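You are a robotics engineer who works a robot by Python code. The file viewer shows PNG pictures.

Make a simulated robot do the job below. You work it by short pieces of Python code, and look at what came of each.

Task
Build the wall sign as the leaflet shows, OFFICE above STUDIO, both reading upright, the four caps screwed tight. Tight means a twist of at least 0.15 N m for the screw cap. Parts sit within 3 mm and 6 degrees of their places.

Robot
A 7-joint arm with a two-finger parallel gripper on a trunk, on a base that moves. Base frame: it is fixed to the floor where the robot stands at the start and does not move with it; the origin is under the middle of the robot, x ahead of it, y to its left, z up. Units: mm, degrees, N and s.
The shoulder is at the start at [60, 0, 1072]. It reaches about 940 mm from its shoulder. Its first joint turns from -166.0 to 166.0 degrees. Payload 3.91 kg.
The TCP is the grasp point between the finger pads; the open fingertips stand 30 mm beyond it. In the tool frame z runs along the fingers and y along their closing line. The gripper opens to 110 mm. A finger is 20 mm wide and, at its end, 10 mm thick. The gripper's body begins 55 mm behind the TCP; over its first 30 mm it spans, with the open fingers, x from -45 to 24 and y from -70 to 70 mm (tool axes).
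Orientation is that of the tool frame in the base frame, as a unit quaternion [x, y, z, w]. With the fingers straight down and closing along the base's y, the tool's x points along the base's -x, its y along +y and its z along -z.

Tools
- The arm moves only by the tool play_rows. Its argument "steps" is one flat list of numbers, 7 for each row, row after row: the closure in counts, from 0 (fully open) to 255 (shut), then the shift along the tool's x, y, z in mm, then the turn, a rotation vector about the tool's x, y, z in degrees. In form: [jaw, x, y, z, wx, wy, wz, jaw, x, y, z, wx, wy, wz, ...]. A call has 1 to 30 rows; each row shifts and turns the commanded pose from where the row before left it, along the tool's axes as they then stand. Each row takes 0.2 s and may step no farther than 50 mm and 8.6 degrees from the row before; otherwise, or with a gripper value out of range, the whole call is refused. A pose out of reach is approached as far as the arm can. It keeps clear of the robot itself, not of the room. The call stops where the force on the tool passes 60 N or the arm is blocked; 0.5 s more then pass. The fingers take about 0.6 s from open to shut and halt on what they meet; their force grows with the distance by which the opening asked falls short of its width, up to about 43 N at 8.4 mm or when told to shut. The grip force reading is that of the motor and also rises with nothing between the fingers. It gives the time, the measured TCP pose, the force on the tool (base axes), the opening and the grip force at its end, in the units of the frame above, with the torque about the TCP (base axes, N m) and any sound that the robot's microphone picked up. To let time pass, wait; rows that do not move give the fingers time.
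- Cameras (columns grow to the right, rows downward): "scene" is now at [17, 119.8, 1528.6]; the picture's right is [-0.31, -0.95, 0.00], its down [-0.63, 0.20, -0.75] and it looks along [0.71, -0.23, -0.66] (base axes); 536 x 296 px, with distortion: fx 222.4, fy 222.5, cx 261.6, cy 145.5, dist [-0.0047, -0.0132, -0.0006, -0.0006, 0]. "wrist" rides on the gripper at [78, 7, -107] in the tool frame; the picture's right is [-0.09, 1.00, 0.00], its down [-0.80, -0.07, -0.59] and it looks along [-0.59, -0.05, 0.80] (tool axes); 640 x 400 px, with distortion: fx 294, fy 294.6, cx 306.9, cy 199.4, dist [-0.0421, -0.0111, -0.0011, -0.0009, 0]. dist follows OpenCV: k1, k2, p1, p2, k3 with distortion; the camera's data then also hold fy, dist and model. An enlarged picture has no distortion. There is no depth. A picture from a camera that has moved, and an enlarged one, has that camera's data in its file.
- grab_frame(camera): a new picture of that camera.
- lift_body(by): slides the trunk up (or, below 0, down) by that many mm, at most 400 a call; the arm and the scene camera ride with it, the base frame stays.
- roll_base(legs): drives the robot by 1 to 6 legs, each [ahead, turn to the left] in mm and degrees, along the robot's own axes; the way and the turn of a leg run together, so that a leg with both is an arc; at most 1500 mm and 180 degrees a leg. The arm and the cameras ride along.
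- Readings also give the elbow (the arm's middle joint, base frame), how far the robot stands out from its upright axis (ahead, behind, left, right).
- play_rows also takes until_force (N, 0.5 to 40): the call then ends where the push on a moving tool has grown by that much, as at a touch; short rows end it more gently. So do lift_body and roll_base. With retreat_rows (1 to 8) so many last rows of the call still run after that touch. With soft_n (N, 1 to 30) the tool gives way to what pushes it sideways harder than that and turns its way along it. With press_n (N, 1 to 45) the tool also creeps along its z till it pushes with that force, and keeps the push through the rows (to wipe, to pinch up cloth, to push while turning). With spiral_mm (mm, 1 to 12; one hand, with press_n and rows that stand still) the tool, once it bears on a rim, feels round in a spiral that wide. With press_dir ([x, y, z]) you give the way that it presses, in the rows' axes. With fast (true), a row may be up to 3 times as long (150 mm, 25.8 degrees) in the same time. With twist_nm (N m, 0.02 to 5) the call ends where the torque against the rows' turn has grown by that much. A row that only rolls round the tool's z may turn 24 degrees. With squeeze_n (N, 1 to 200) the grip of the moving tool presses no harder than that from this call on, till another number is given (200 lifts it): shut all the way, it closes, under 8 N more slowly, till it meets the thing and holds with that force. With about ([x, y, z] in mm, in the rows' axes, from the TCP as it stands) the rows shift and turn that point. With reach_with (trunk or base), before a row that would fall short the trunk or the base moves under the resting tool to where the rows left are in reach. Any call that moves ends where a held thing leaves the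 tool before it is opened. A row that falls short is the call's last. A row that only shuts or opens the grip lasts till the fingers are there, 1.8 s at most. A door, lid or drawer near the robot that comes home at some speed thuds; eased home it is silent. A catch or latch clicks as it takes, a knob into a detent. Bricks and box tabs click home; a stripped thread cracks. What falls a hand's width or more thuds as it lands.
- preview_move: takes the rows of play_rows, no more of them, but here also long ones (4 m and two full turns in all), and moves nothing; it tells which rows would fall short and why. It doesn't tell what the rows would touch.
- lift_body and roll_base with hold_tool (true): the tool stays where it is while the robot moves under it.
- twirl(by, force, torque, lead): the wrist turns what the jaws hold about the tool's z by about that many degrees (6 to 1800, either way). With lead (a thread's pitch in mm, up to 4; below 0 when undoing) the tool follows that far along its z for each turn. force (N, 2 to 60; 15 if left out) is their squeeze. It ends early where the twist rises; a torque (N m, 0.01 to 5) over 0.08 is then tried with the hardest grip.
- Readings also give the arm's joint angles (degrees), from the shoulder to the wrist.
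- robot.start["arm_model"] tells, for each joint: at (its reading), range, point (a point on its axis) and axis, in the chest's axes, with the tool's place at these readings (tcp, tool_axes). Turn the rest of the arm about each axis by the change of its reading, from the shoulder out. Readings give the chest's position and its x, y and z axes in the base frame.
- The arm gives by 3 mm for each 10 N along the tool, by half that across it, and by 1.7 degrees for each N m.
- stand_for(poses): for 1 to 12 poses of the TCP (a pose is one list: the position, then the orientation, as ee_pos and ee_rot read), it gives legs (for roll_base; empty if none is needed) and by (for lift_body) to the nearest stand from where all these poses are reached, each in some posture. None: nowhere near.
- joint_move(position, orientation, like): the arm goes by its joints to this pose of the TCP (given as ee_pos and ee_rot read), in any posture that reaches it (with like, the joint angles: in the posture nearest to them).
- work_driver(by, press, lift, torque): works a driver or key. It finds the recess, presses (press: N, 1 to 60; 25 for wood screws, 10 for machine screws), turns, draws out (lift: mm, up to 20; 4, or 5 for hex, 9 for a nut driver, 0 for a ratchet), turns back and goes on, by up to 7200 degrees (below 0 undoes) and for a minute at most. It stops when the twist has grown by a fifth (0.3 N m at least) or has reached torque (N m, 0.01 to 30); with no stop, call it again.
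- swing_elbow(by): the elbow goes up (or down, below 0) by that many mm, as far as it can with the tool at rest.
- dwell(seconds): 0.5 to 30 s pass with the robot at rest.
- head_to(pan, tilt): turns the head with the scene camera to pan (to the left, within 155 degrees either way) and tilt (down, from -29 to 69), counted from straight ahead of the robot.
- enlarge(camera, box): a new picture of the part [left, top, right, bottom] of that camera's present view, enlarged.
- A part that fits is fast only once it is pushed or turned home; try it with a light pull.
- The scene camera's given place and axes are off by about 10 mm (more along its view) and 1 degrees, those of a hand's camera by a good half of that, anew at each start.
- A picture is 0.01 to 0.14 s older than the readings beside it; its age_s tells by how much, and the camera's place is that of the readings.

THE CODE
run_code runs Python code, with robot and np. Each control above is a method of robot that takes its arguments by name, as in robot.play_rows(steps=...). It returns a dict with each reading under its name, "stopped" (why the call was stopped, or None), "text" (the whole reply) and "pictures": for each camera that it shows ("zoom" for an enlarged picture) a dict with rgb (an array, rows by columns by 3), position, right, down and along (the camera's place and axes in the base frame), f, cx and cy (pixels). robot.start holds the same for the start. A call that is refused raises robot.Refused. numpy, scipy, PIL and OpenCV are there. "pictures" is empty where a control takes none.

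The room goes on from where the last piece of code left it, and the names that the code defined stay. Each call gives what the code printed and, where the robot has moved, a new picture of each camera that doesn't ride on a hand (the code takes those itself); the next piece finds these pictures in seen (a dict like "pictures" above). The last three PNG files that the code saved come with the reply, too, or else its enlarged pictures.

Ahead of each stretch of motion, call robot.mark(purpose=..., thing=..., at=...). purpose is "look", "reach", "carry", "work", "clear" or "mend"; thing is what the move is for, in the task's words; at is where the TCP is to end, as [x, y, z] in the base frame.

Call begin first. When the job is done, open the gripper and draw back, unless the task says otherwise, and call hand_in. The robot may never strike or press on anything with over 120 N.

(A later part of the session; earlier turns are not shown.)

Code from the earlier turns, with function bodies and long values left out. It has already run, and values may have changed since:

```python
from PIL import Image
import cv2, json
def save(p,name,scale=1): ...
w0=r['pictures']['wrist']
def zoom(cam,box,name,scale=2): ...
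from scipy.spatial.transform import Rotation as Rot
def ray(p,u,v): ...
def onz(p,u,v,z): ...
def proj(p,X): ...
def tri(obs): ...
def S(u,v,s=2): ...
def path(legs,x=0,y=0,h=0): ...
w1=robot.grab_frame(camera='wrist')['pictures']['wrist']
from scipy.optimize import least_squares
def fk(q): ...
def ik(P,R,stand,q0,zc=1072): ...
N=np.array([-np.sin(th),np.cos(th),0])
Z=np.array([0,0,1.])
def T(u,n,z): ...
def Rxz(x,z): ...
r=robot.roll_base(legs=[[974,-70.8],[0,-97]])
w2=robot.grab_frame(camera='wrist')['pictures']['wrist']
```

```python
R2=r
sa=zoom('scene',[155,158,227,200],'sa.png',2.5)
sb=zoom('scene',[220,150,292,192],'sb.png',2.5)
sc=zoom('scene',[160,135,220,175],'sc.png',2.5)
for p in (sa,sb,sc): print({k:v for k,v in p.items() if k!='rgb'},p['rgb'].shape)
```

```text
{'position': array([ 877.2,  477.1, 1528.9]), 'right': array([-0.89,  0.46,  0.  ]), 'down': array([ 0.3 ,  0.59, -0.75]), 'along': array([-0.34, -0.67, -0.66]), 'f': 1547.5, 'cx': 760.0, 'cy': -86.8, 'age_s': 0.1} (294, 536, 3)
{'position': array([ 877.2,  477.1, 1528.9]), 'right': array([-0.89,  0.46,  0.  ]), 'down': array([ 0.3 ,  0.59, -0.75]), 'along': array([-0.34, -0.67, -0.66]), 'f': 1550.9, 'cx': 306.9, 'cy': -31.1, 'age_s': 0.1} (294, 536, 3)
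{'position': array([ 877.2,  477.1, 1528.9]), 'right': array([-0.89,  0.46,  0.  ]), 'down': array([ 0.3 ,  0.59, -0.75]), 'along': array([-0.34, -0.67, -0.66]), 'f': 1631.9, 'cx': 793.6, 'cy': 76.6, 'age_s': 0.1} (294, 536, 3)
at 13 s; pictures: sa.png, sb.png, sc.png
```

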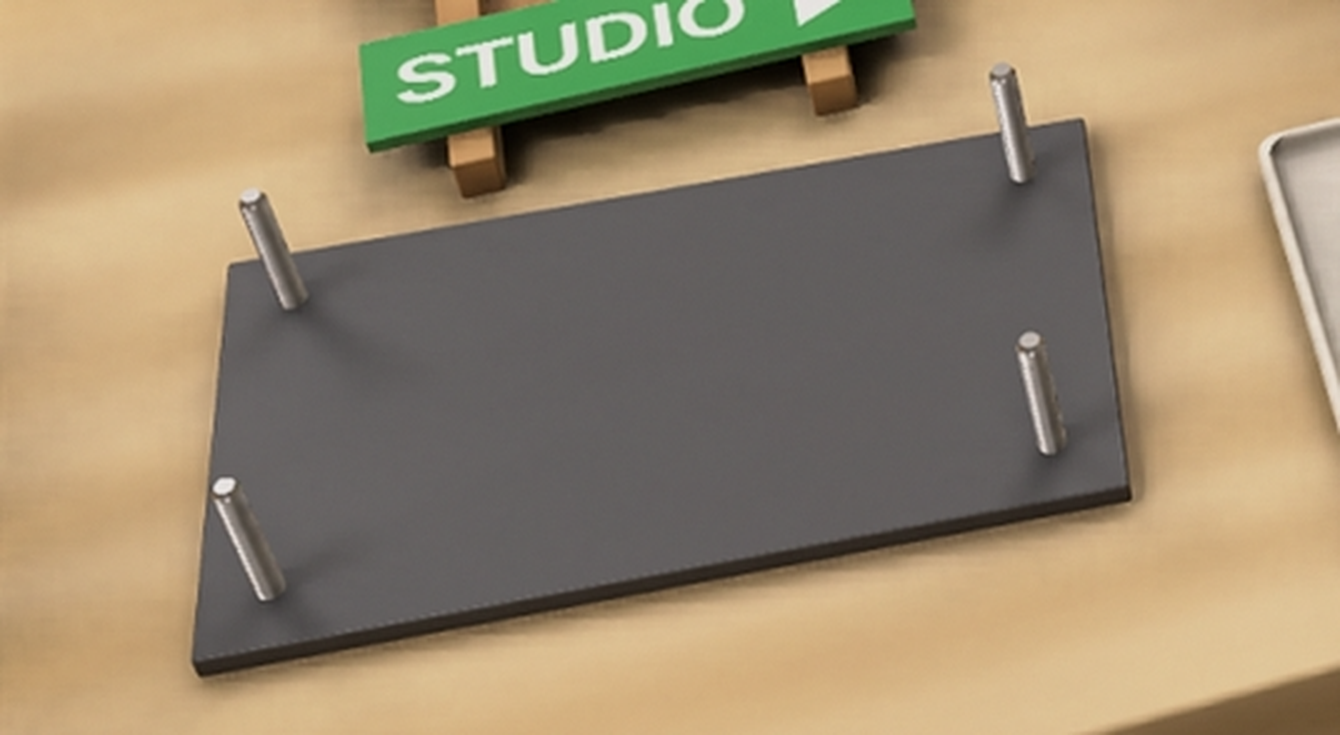

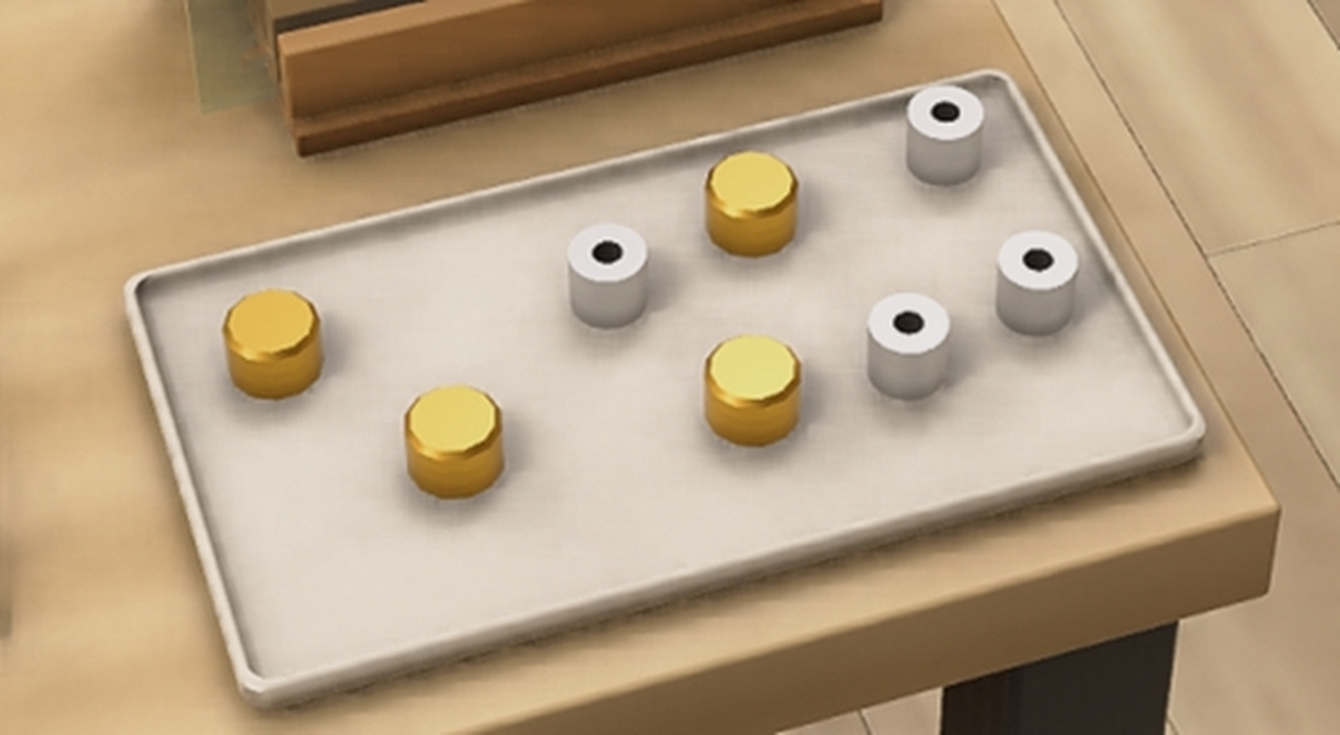

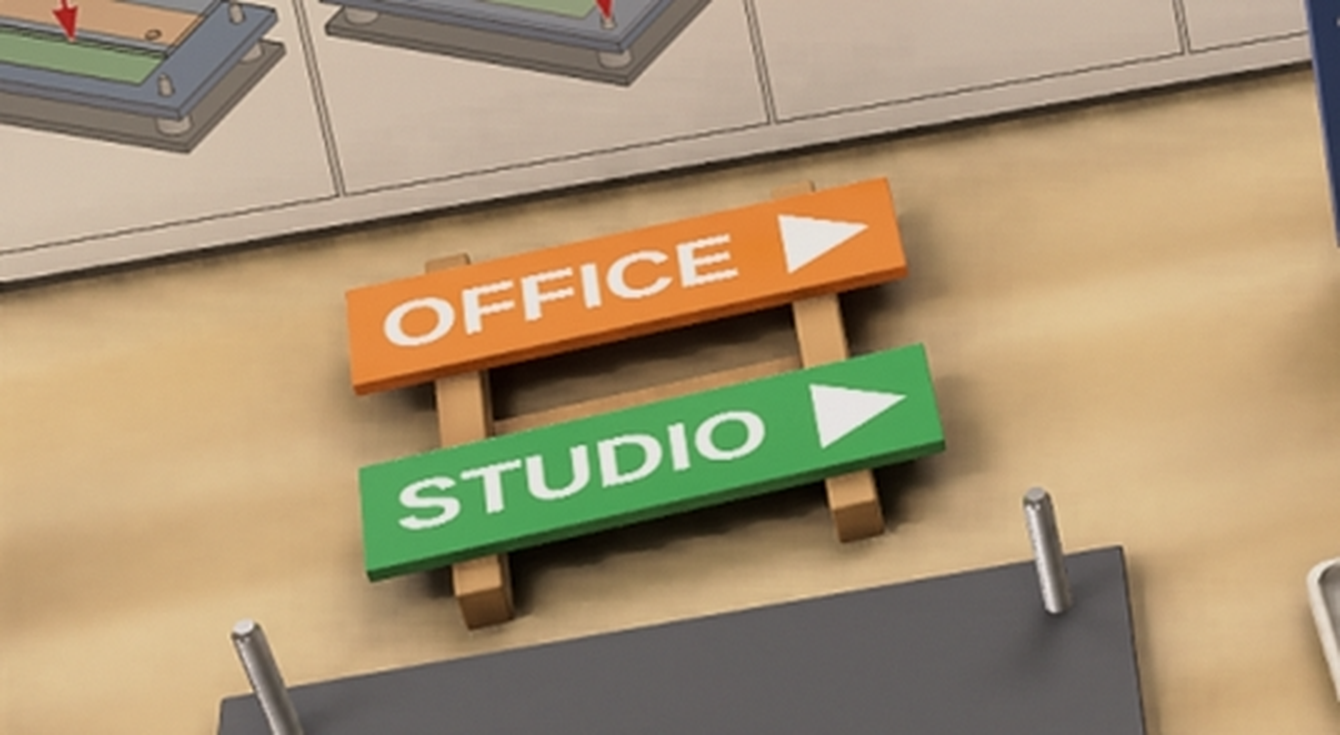

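```python
wa=zoom('wrist',[240,130,346,196],'wa.png',2)
wb=zoom('wrist',[285,125,391,191],'wb.png',2)
wc=zoom('wrist',[398,120,540,205],'wc.png',2)
with np.printoptions(precision=5):
  for p in (wa,wb,wc): print({k:v for k,v in p.items() if k!='rgb'},p['rgb'].shape)
print(robot.grab_frame(camera='wrist').keys(), R2['ee_pos'],R2['ee_rot'])
```

```text
{'position': array([ 682.2,  187.5, 1322.4]), 'right': array([ 0.9693, -0.246 ,  0.0002]), 'down': array([-0.1979, -0.7794,  0.5945]), 'along': array([-0.1461, -0.5763, -0.804 ]), 'f': 1763.0, 'cx': 403.7, 'cy': 416.8, 'age_s': 0.128} (397, 640, 3)
{'position': array([ 682.2,  187.5, 1322.4]), 'right': array([ 0.9693, -0.246 ,  0.0002]), 'down': array([-0.1979, -0.7794,  0.5945]), 'along': array([-0.1461, -0.5763, -0.804 ]), 'f': 1759.7, 'cx': 132.3, 'cy': 447.3, 'age_s': 0.128} (397, 640, 3)
{'position': array([ 682.2,  187.5, 1322.4]), 'right': array([ 0.9693, -0.246 ,  0.0002]), 'down': array([-0.1979, -0.7794,  0.5945]), 'along': array([-0.1461, -0.5763, -0.804 ]), 'f': 1244.3, 'cx': -387.9, 'cy': 359.6, 'age_s': 0.128} (397, 640, 3)
dict_keys(['stopped', 'text', 'taken', 'pictures']) [662.2, 111.5, 1216.6] [0.762, 0.648, 0.001, 0.0]
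at 13 s; pictures: wa.png, wb.png, wc.png
```

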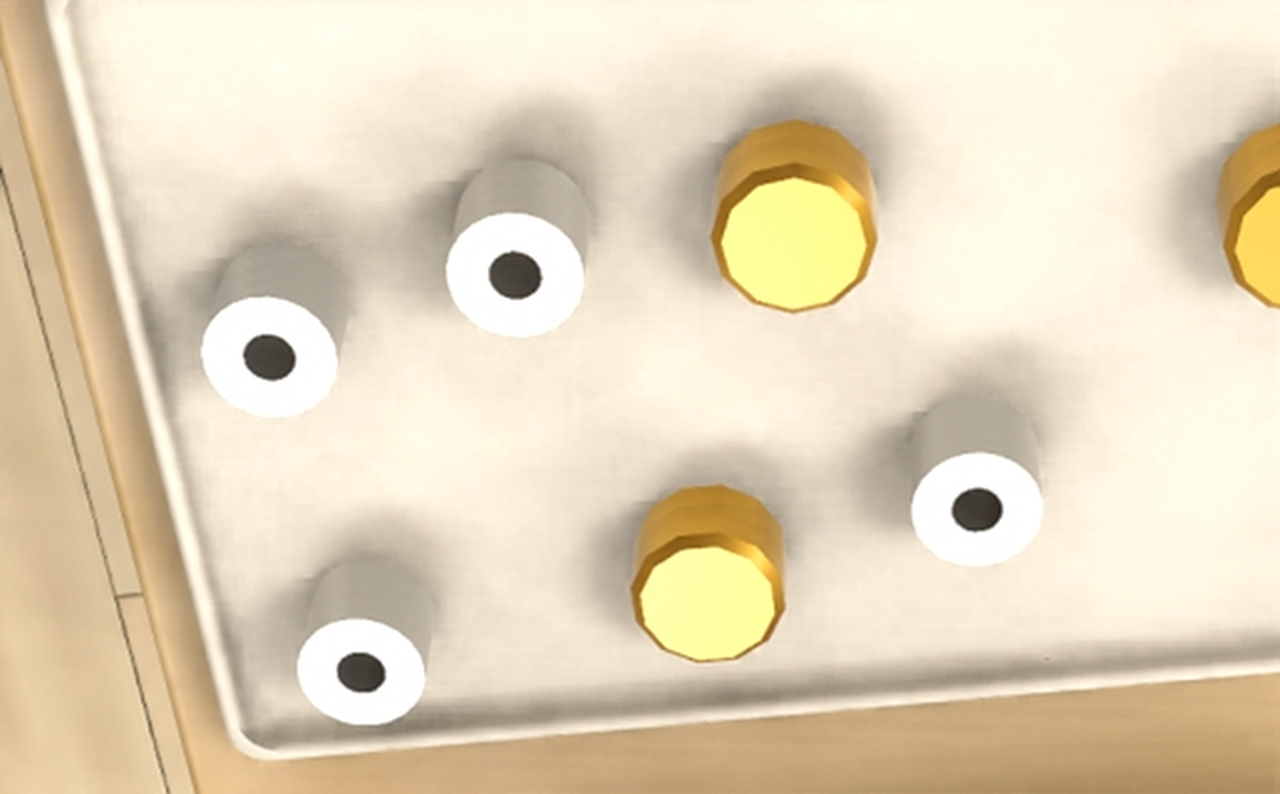

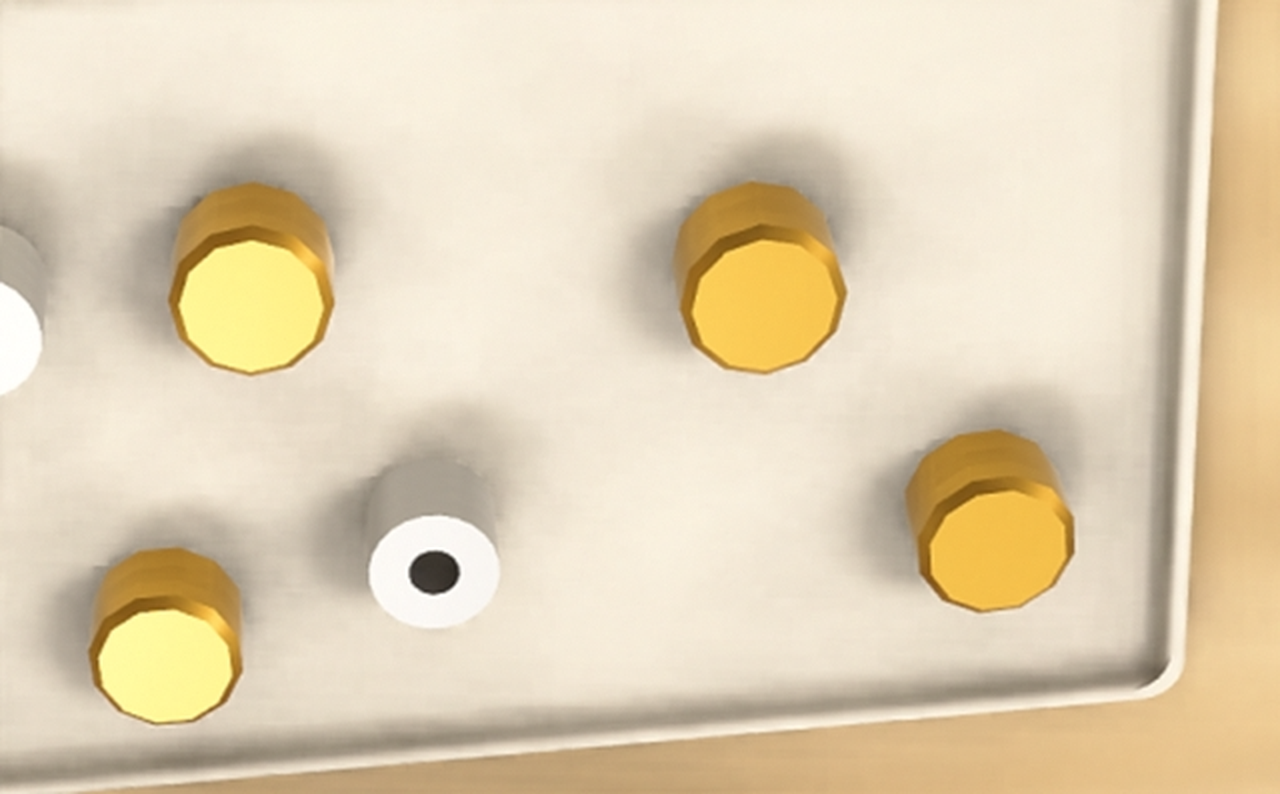

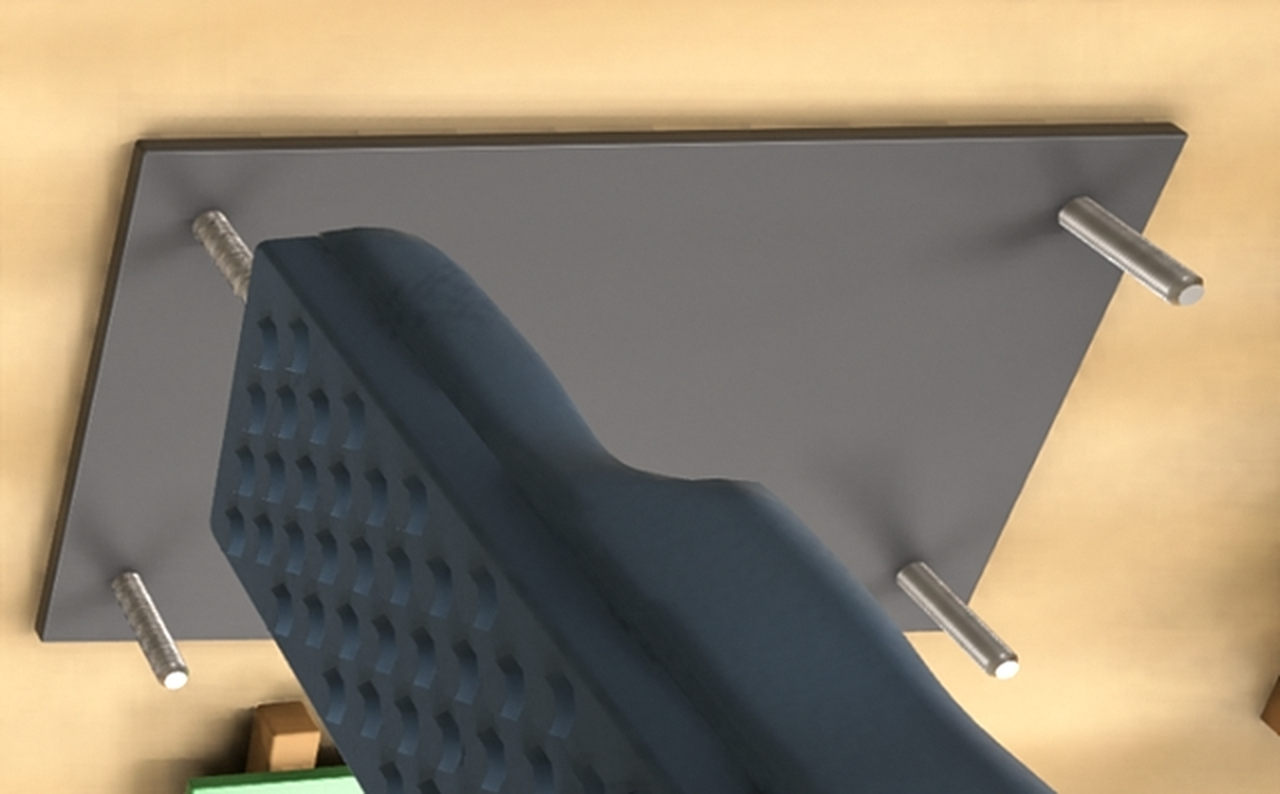

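```python
fa=zoom('wrist',[100,150,300,280],'fa.png',2)
fb=zoom('wrist',[380,135,580,265],'fb.png',2)
pairs={'spA':((1038,260),wa,(269.5,357)),'spB':((908,323),wa,(515,275)),'spC':((945,112),wa,(361,672)),'spD':((607,252),wa,(977,509.5)),
'cA':((753,364),wa,(794,243)),'cB':((752,180),wa,(708,603)),'cC':((453,415),wb,(764,305)),'cD':((271,318),wb,(997,551))}
for k,(a,p,b) in pairs.items(): print(k,tri([(sb,*S(*a,2.5)),(p,*S(*b))]))
for k,(a,b) in {'FL':((224,485),(1191,294)),'BL':((250,196),(1007,669)),'BR':((1002,70),(176,680)),'pFL':((194,662),(1187,135)),'pFR':((1130,486),(144,153)),'pBR':((1084,119),(45,641))}.items():
    print(k,tri([(sa,*S(*a,2.5)),(wc,*S(*b))]))
with np.printoptions(precision=4):
  for p,rr in ((w0,robot.start),(w2,R2)):
    Rt=Rot.from_quat(rr['ee_rot']).as_matrix()
    print(Rt.T@(p['position']-rr['ee_pos']),Rt.T@p['right'],Rt.T@p['down'],Rt.T@p['along'])
  print(w1['position'],w1['along'],w2['position'])
```

```text
spA (array([563.11,  -7.56, 925.5 ]), [1.1, 1.1])
spB (array([596.66,  -4.29, 925.28]), [1.0, 1.0])
spC (array([558.76, -56.55, 925.14]), [1.0, 1.0])
spD (array([644.97, -51.46, 925.86]), [0.6, 0.6])
cA (array([631.62,  -8.02, 926.35]), [0.8, 0.8])
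cB (array([606.92, -57.47, 924.87]), [0.7, 0.7])
cC (array([693.25, -23.26, 926.91]), [0.5, 0.5])
cD (array([716.68, -65.67, 926.9 ]), [0.3, 0.3])
FL (array([949.1 , -72.43, 951.79]), [0.8, 0.8])
BL (array([ 932.27, -145.77,  951.94]), [0.9, 0.9])
BR (array([ 786.43, -113.98,  948.76]), [0.6, 0.6])
pFL (array([965.23, -62.12, 919.62]), [0.9, 0.9])
pFR (array([793.26, -24.2 , 915.45]), [0.5, 0.5])
pBR (array([ 770.22, -122.87,  917.89]), [0.6, 0.6])
[  75.3    8.4 -106.9] [-0.0877  0.9962  0.    ] [-0.8    -0.0704 -0.5958] [-0.5935 -0.0523  0.8031]
[  78.3869    7.6676 -105.6709] [-0.0871  0.9962  0.001 ] [-0.8002 -0.0693 -0.5958] [-0.5935 -0.0527  0.803 ]
[ 140.5  304.1 1322.2] [ 0.2532  0.5359 -0.8054] [ 682.2  187.5 1322.4]
at 13 s; pictures: fa.png, fb.png
```

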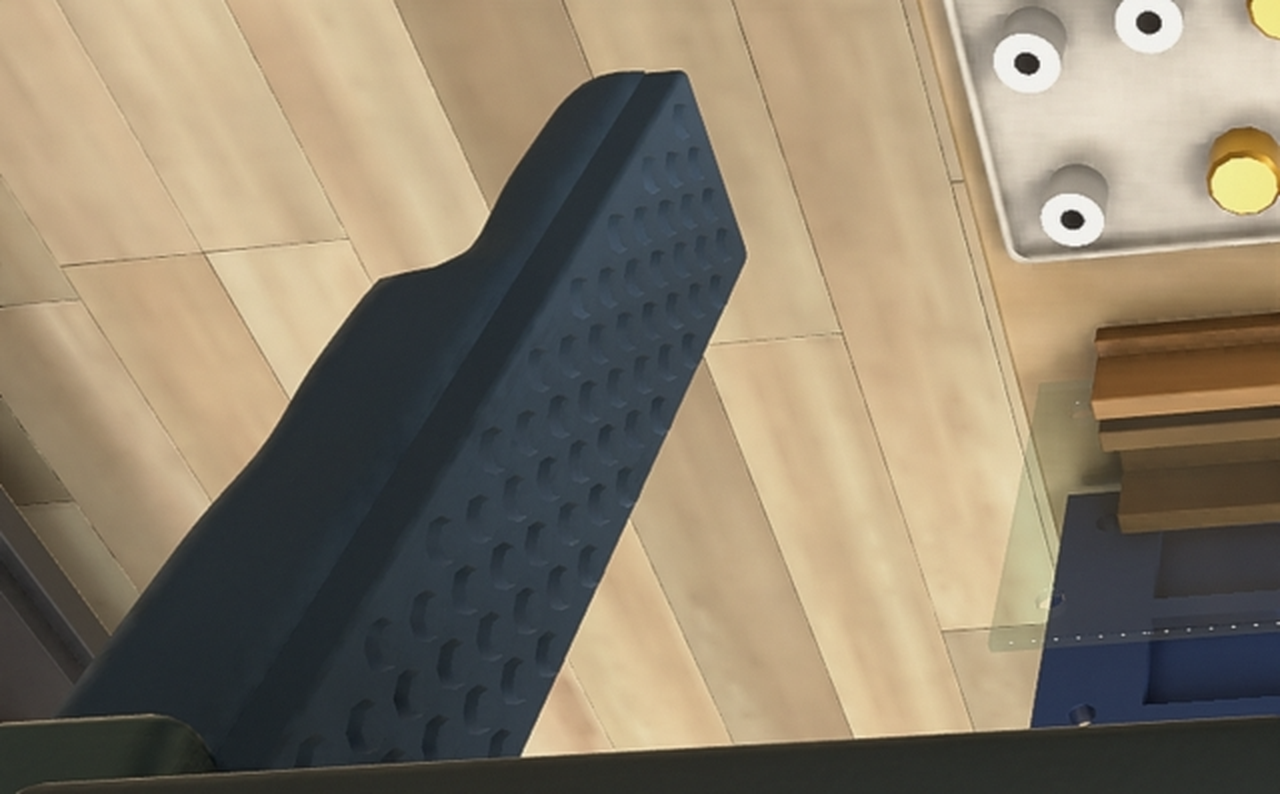

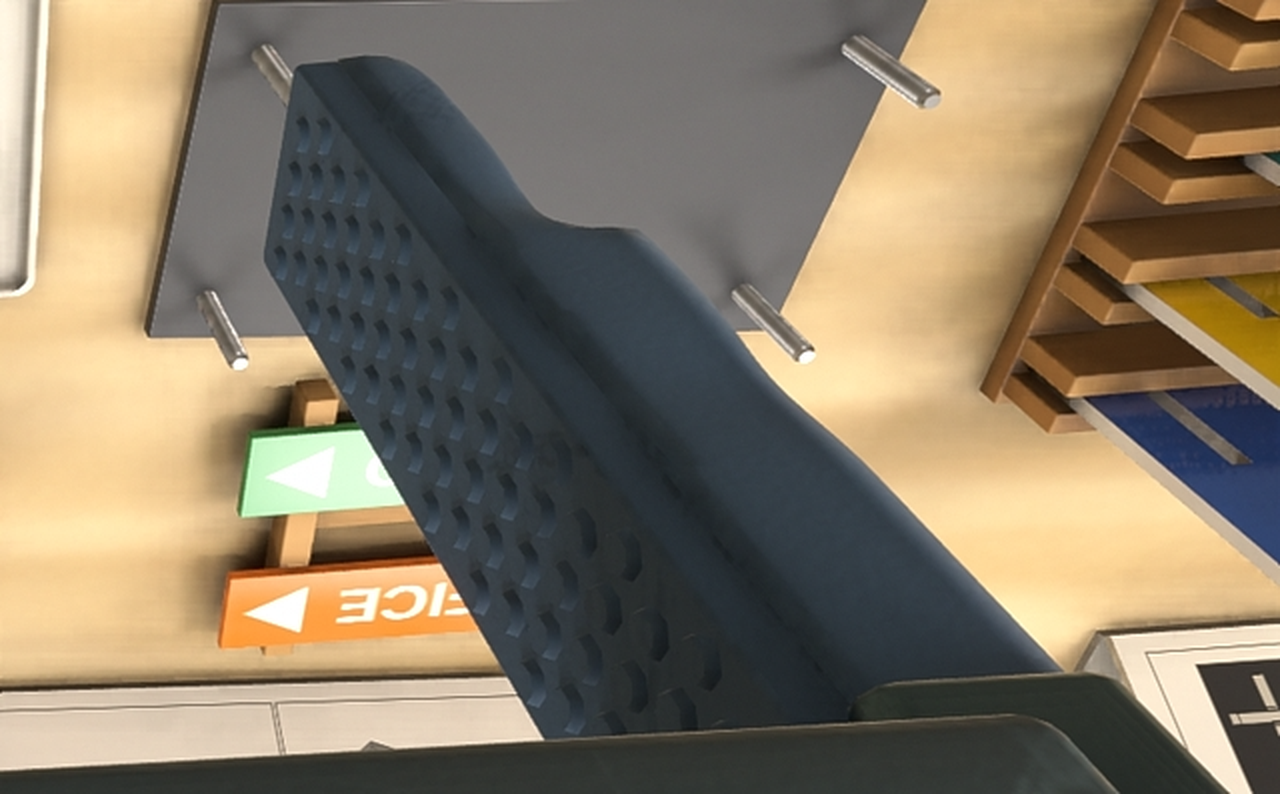

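```python
RM0=Rot.from_matrix(np.array([[-0.0874,0.9962,0.0],[-0.8,-0.0702,-0.5958],[-0.5935,-0.0521,0.8031]]).T).as_matrix()
TM0=np.array([77.5,7.4,-106.7])
def intool(p,RM=None,TM=None):
    RM=RM0 if RM is None else RM; TM=TM0 if TM is None else TM
    q=dict(p); q['position']=TM; q['right'],q['down'],q['along']=RM.T; return q
def onplane(p,u,v,n,c):
    o,d=ray(p,u,v); n=np.array(n,float); return o+d*(c-o@n)/(d@n)
for p,y,pts in ((fa,-55,[(686,70),(747,255),(522,755),(272,765)]),(fb,55,[(296,65),(262,258),(542,738),(790,715)])):
    print([onplane(intool(p),*S(*a),[0,1,0],y) for a in pts])
print([onplane(intool(fa),*S(*a),[1,0,0],10) for a in [(686,70),(645,71),(600,76),(570,98),(480,238),(440,265),(380,280),(260,460),(60,715)]])
print([onplane(intool(fb),*S(*a),[1,0,0],10) for a in [(296,65),(338,62),(390,57),(425,80),(525,195),(565,224),(637,231),(780,390),(1060,672)]])
def crop(p,u,v,r=20,s=10,pts=None):
    M=np.array([[s,0,-(u-r)*s],[0,s,-(v-r)*s]],float)
    im=cv2.warpAffine(p['rgb'],M,(int(2*r*s),int(2*r*s)),flags=cv2.INTER_CUBIC)
    if pts is not None:
        for a in np.atleast_2d(pts):
            x,y=(a[0]-u+r)*s,(a[1]-v+r)*s
            if abs(x)<5000 and abs(y)<5000: cv2.circle(im,(int(round(x*16)),int(round(y*16))),16,(255,0,0),-1,cv2.LINE_AA,4)
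    return im
def sheet(ims,name,n=4):
    ims=list(ims)
    while len(ims)%n: ims.append(np.zeros_like(ims[0]))
    Image.fromarray(np.vstack([np.hstack(ims[i:i+n]) for i in range(0,len(ims),n)])).save(name)
fc=zoom('wrist',[150,150,256,216],'fc.png',2)
fd=zoom('wrist',[400,132,506,198],'fd.png',2)
```

```text
[array([  4.1 , -55.  ,  34.58]), array([-16.55, -55.  ,  34.37]), array([-15.83, -55.  , -27.45]), array([  5.34, -55.  , -45.11])]
[array([17.06, 55.  ,  9.85]), array([-0.06, 55.  ,  9.94]), array([ -0.57,  55.  , -40.71]), array([ 17.22,  55.  , -55.27])]
[array([ 10.  , -49.99,  23.23]), array([ 10.  , -53.65,  23.63]), array([ 10.  , -57.47,  23.37]), array([ 10.  , -58.88,  19.88]), array([ 10.  , -58.68,  -0.63]), array([ 10.  , -60.41,  -3.85]), array([ 10.  , -64.28,  -5.22]), array([ 10.  , -63.68, -24.55]), array([ 10.  , -64.79, -44.82])]
[array([10.  , 60.56, 23.47]), array([10.  , 63.99, 23.41]), array([10.  , 68.3 , 23.57]), array([10.  , 69.43, 19.09]), array([10.  , 69.36,  0.52]), array([10.  , 70.29, -3.69]), array([10.  , 74.48, -5.24]), array([ 10.  ,  74.02, -23.78]), array([ 10.  ,  74.63, -47.37])]
at 13 s; pictures: fc.png, fd.png
```

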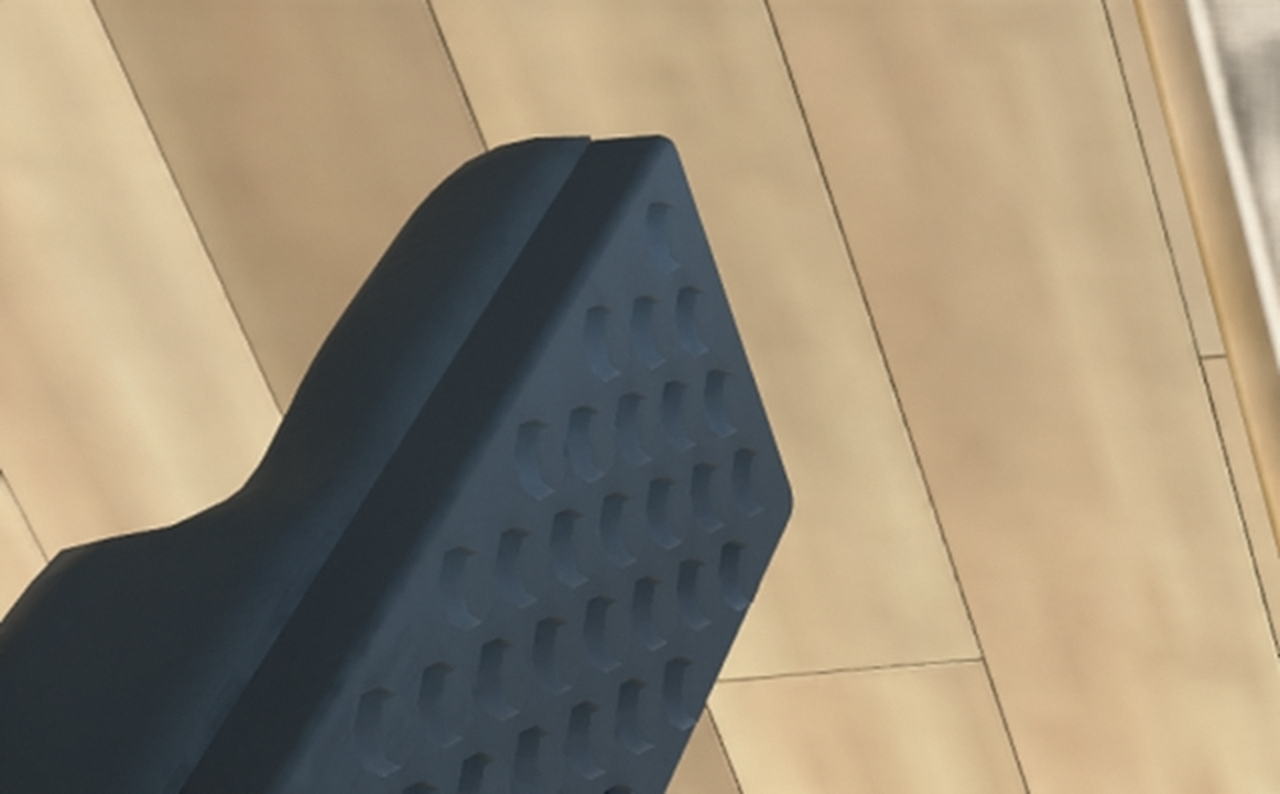

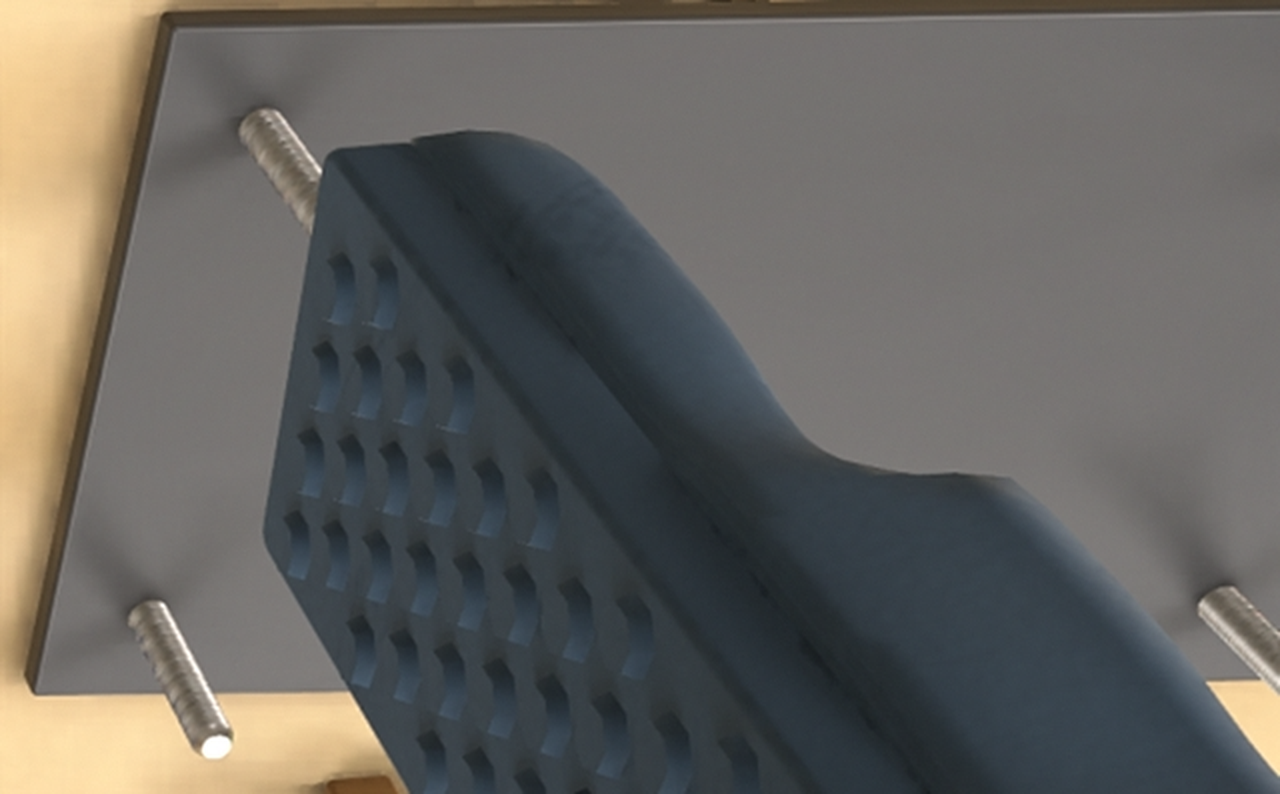

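```python
def nrm(p,u,v):
    q=dict(p); q['position']=np.zeros(3); q['right'],q['down'],q['along']=np.eye(3); d=ray(q,u,v)[1]; return d[:2]/d[2]
FOBS=[(nrm(fc,*S(672,133)),(1,-1)),(nrm(fc,*S(795,505)),(-1,-1)),(nrm(fd,*S(329,150)),(1,1)),(nrm(fd,*S(261,537)),(-1,1))]
FEDGE=[(nrm(fa,*S(522,755)),-1),(nrm(fb,*S(542,738)),1)]
def rv(v): return Rot.from_rotvec(np.radians(v)).as_matrix()
def fres(RM,TM,hw,zt=29.7):
    e=[]
    for xy,(a,b) in FOBS:
        c=RM.T@(np.array([a*hw,b*55.1,zt])-TM); e+=list((c[:2]/c[2]-xy)/0.001)
    for xy,b in FEDGE:
        d=RM@np.r_[xy,1]; X=TM+d*(b*55.1-TM[1])/d[1]; e.append((X[0]+hw)/0.2)
    return e
s=least_squares(lambda x: np.r_[fres(rv(x[3:6])@RM0,TM0+x[:3],x[6]),x[3:6]/0.5],np.r_[np.zeros(6),9.6])
print(s.x,s.fun); RM=rv(s.x[3:6])@RM0; TM=TM0+s.x[:3]; print(TM)
def camR(p): return Rot.from_matrix(np.stack([p['right'],p['down'],p['along']],1)).as_matrix()
def meas(r,p):
    Rc=camR(p)@RM0.T; Pc=p['position']-Rc@TM0
    A=np.array(r['chest axes']).T; pf,Rf,_=fk(np.array(r['joint angles']))
    return dict(Pe=np.array(r['ee_pos']),Re=Rot.from_quat(r['ee_rot']).as_matrix(),Pc=Pc,Rc=Rc,Pf=A@pf+r['chest position'],Rf=A@Rf)
def dang(A,B): return np.degrees(Rot.from_matrix(A@B.T).as_rotvec())
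m=meas(R2,w2); print(m['Pe'],m['Pc'],m['Pf'],dang(m['Re'],m['Rc']),dang(m['Rf'],m['Rc']))
CMD=dict(P=(m['Pe']+m['Pc'])/2,R=Rxz((m['Re']+m['Rc'])[:,0],-Z),jaw=0)
print(dang(m['Rc'],CMD['R']))
def J(gap): return int(round(255*(1-gap/110)))
from scipy.spatial.transform import Slerp
def rows_of(poses):
    P,R=CMD['P'],CMD['R']; st=[]
    for Pn,Rn,j in poses:
        st+=[int(j)]+list(np.round(R.T@(Pn-P),3))+list(np.round(np.degrees(Rot.from_matrix(R.T@Rn).as_rotvec()),4)); P,R=Pn,Rn
    return [float(a) for a in st]
def plan(wps,jaw=None,v=40,w=7.5,blend=25,ease=True):
    """waypoints (P,R) -> rows on a rounded path with eased ends"""
    jaw=CMD['jaw'] if jaw is None else jaw
    Ps=[CMD['P']]+[np.array(a[0],float) for a in wps]; Rs=[CMD['R']]
    for a in wps: Rs.append(Rs[-1] if a[1] is None else a[1])
    js=[a[2] if len(a)>2 else jaw for a in wps]
    L=[max(np.linalg.norm(Ps[i+1]-Ps[i])/v,np.linalg.norm(dang(Rs[i+1],Rs[i]))/w,1e-3) for i in range(len(wps))]
    t=np.r_[0,np.cumsum(L)]; sl=Slerp(t,Rot.from_matrix(np.array(Rs))); Ps=np.array(Ps)
    def lin(s): return np.array([np.interp(s,t,Ps[:,k]) for k in range(3)])
    def pos(s):
        for i in range(1,len(t)-1):
            b=min(blend/v,L[i-1]/2,L[i]/2)
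            if abs(s-t[i])<b:
                a=(s-t[i]+b)/(2*b); return (1-a)**2*lin(t[i]-b)+2*a*(1-a)*Ps[i]+a*a*lin(t[i]+b)
        return lin(s)
    n=1
    while True:
        wt=np.array([min(1,(i+1)/3,(n-i)/3) if ease else 1 for i in range(n)])
        if wt.sum()>=t[-1]-1e-9: break
        n+=1
    ss=np.minimum(np.cumsum(wt)/wt.sum()*t[-1],t[-1])
    return [(pos(s),sl(s).as_matrix(),js[min(np.searchsorted(t,s-1e-9)-1,len(js)-1)]) for s in ss]
LOG=[]
def play(poses,verbose=False,**kw):
    global LAST
    r=robot.play_rows(steps=rows_of(poses),**kw); LAST=r
    CMD.update(P=poses[-1][0].copy(),R=poses[-1][1].copy(),jaw=poses[-1][2])
    LOG.append((dict(CMD),{k:v for k,v in r.items() if k!='pictures'}))
    report(r,verbose); return r
STD=('clock','ee_pos','ee_rot','wrist_force','ft_torque','finger_gap','gripper_force','joint angles','elbow','trunk travel','robot x','stands out','chest ','head pan')
def report(r,verbose=False):
    if verbose: print(r['text'])
    else:
        print('t',r['clock'],'pos',r['ee_pos'],'err',np.array(r['ee_pos'])-CMD['P'],dang(Rot.from_quat(r['ee_rot']).as_matrix(),CMD['R']),'F',r['wrist_force'],'T',r['ft_torque'],'gap',r['finger_gap'],r['gripper_force'],'q',r['joint angles'],'chest',r['chest position'],'stop',r['stopped'])
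        for l in r['text'].splitlines():
            if not l.startswith(STD): print('  |',l)
RD=Rxz(N,-Z)
robot.mark(purpose='reach',thing='first spacer',at=[641,-51,945])
r=play(plan([([646,-20,1070],RD)],jaw=J(24)))
w3=robot.grab_frame(camera='wrist')['pictures']['wrist']; save(w3,'w3.png',2); R3=r
m=meas(r,w3); print(m['Pe'],m['Pc'],m['Pf'],dang(m['Rc'],CMD['R']),dang(m['Rf'],CMD['R']), r['pictures'].keys())
```

```text
[-1.03 -3.83  6.7   0.41  0.13  0.25  9.56] [-0.45  0.21  0.09 -0.71 -0.48 -0.13  0.3   0.59  0.3  -0.2   0.82  0.27  0.51]
[  76.47    3.57 -100.  ]
[ 662.2  111.5 1216.6] [ 662.53  112.35 1215.57] [ 662.5   112.12 1216.96] [-0.01 -0.05 -0.02] [-0.13  0.01 -0.07]
[ 0.09 -0.03  0.01]
t 14.4 pos [645.3, -19.0, 1069.3] err [-0.7  1.  -0.7] [-0.15  0.17 -0.23] F [0.5, -0.3, -0.3] T [0.03, -0.01, 0.0] gap 24.4 0.0 q [12.2, 19.8, 11.0, 100.5, -4.5, 60.0, -0.6] chest [762.3, 511.8, 1073.2] stop None
  | joints allow a turn about the tool's z of: [230.0, -220.0]
[ 645.3  -19.  1069.3] [ 645.94  -18.32 1070.87] [ 646.85  -20.68 1071.58] [ 0.13  0.11 -0.13] [-0.08  0.21 -0.08] dict_keys([])
at 14 s; pictures: scene, w3.png
```

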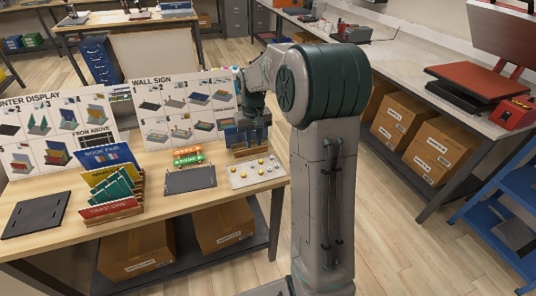

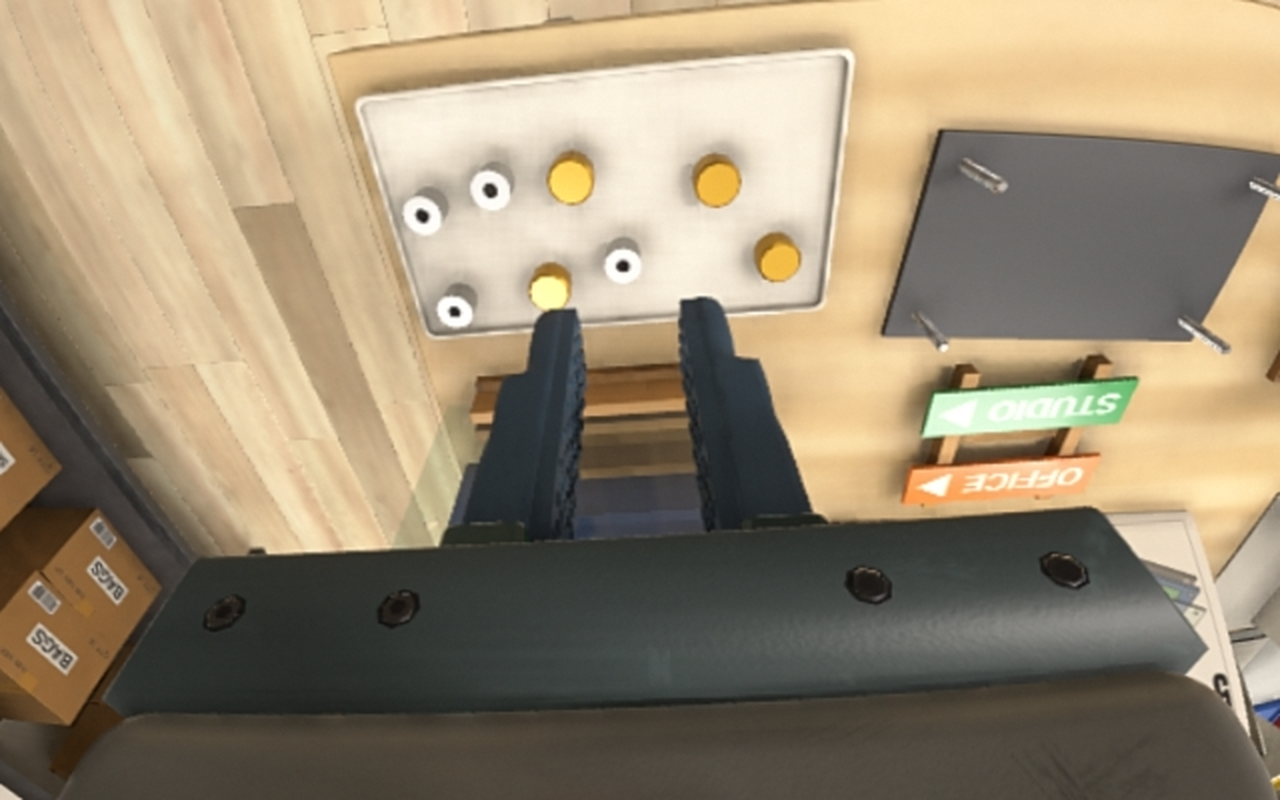

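```python
def zbox(cam,u,v,hw=53):
    W,H=(640,400) if cam=='wrist' else (536,296); hh=hw*H/W
    u=np.clip(u,hw,W-hw); v=np.clip(v,hh,H-hh)
    return robot.enlarge(camera=cam,box=[int(round(a)) for a in (u-hw,v-hh,u+hw,v+hh)])['pictures']['zoom']
def hole(p,u,v,rad=60,thr=130):
    g=cv2.GaussianBlur(p['rgb'].astype(float).max(2),(0,0),0.7)
    n,lab,st,cen=cv2.connectedComponentsWithStats((g<thr).astype(np.uint8))
    best=None
    for i in range(1,n):
        fill=st[i,4]/(st[i,2]*st[i,3]); d=np.hypot(*(cen[i]-(u,v)))
        if st[i,4]>30 and fill>0.65 and d<rad and (best is None or d<best[0]): best=(d,cen[i],st[i,4])
    return None if best is None else best[1]
def flat(p,u,v,tol=14):
    im=cv2.GaussianBlur(p['rgb'],(0,0),0.8); mask=np.zeros((im.shape[0]+2,im.shape[1]+2),np.uint8)
    cv2.floodFill(im.copy(),mask,(int(round(u)),int(round(v))),0,(tol,)*3,(tol,)*3,cv2.FLOODFILL_FIXED_RANGE|cv2.FLOODFILL_MASK_ONLY|4)
    mk=mask[1:-1,1:-1]; k=max(3,int(np.sqrt(mk.sum())*0.5)|1)
    mk=cv2.morphologyEx(mk,cv2.MORPH_OPEN,cv2.getStructuringElement(cv2.MORPH_ELLIPSE,(k,k)))
    y,x=np.nonzero(mk); return np.array([x.mean(),y.mean()])
STOPS=[]; OBS=[]
def addstop(r,p,cmd=None):
    m=meas(r,p); cmd=cmd or CMD; m['Pcmd']=cmd['P'].copy(); m['Rcmd']=cmd['R'].copy()
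    m['P0']=(m['Pe']+m['Pc'])/2; m['R0']=Rot.from_matrix(np.array([m['Re'],m['Rc']])).mean().as_matrix(); m['P']=m['P0'].copy(); m['R']=m['R0'].copy(); m['pic']=p
    STOPS.append(m); return len(STOPS)-1
addstop(R2,w2,dict(P=np.array([662.36,111.92,1216.08]),R=Rxz(meas(R2,w2)['Rc'][:,0],-Z))); addstop(R3,w3)
CH=[]
def ob(k,name,p,uv,sig=0.0004):
    global OBS
    OBS=[o for o in OBS if not(o[0]==k and o[1]==name)]
    OBS.append((k,name,nrm(p,*uv),sig)); CH.append(crop(p,*uv,r=50,s=1.6,pts=uv))
for k,(a,p,b) in pairs.items():
    f=hole if k[0]=='s' else flat
    ob('s',k,sb,f(sb,*S(*a,2.5))); ob(0,k,p,f(p,*S(*b)))
for k,(a,b) in {'FL':((224,485),(1191,294)),'BL':((250,196),(1007,669)),'BR':((1002,70),(176,680)),'pFL':((194,662),(1187,135)),'pFR':((1130,486),(144,153)),'pBR':((1084,119),(45,641))}.items():
    ob('s',k,sa,S(*a,2.5)); ob(0,k,wc,S(*b))
ob('s','FR',sa,S(1030,340,2.5)); ob('s','pBL',sa,S(229,265,2.5))
for k,a in dict(spA=(423,216),spB=(490,190),spC=(454,312),spD=(623,266),cA=(570,182),cC=(718,183),cD=(780,260)).items():
    p=zbox('wrist',*S(*a)); o,d=ray(w3,*S(*a)); uv=proj(p,o+200*d)[0]
    uv2=(hole if k[0]=='s' else flat)(p,*uv); print(k,uv,uv2); ob(1,k,p,uv2)
sheet(CH,'ch.png',8); CH=[]
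xa=zoom('wrist',[430,55,640,186],'xa.png',2)
xb=zoom('wrist',[440,170,590,264],'xb.png',2)
```

```text
spA [325.77 199.81] [325.9  201.77]
spB [321.96 199.58] [325.38 203.68]
spC [321.47 198.49] [325.88 200.64]
spD [321.31 198.29] [323.43 201.13]
cA [319.35 198.96] [322.77 201.28]
cC [315.42 202.67] [317.55 210.57]
cD [314.77 199.45] [317.24 210.92]
at 14 s; pictures: ch.png, xa.png, xb.png
```

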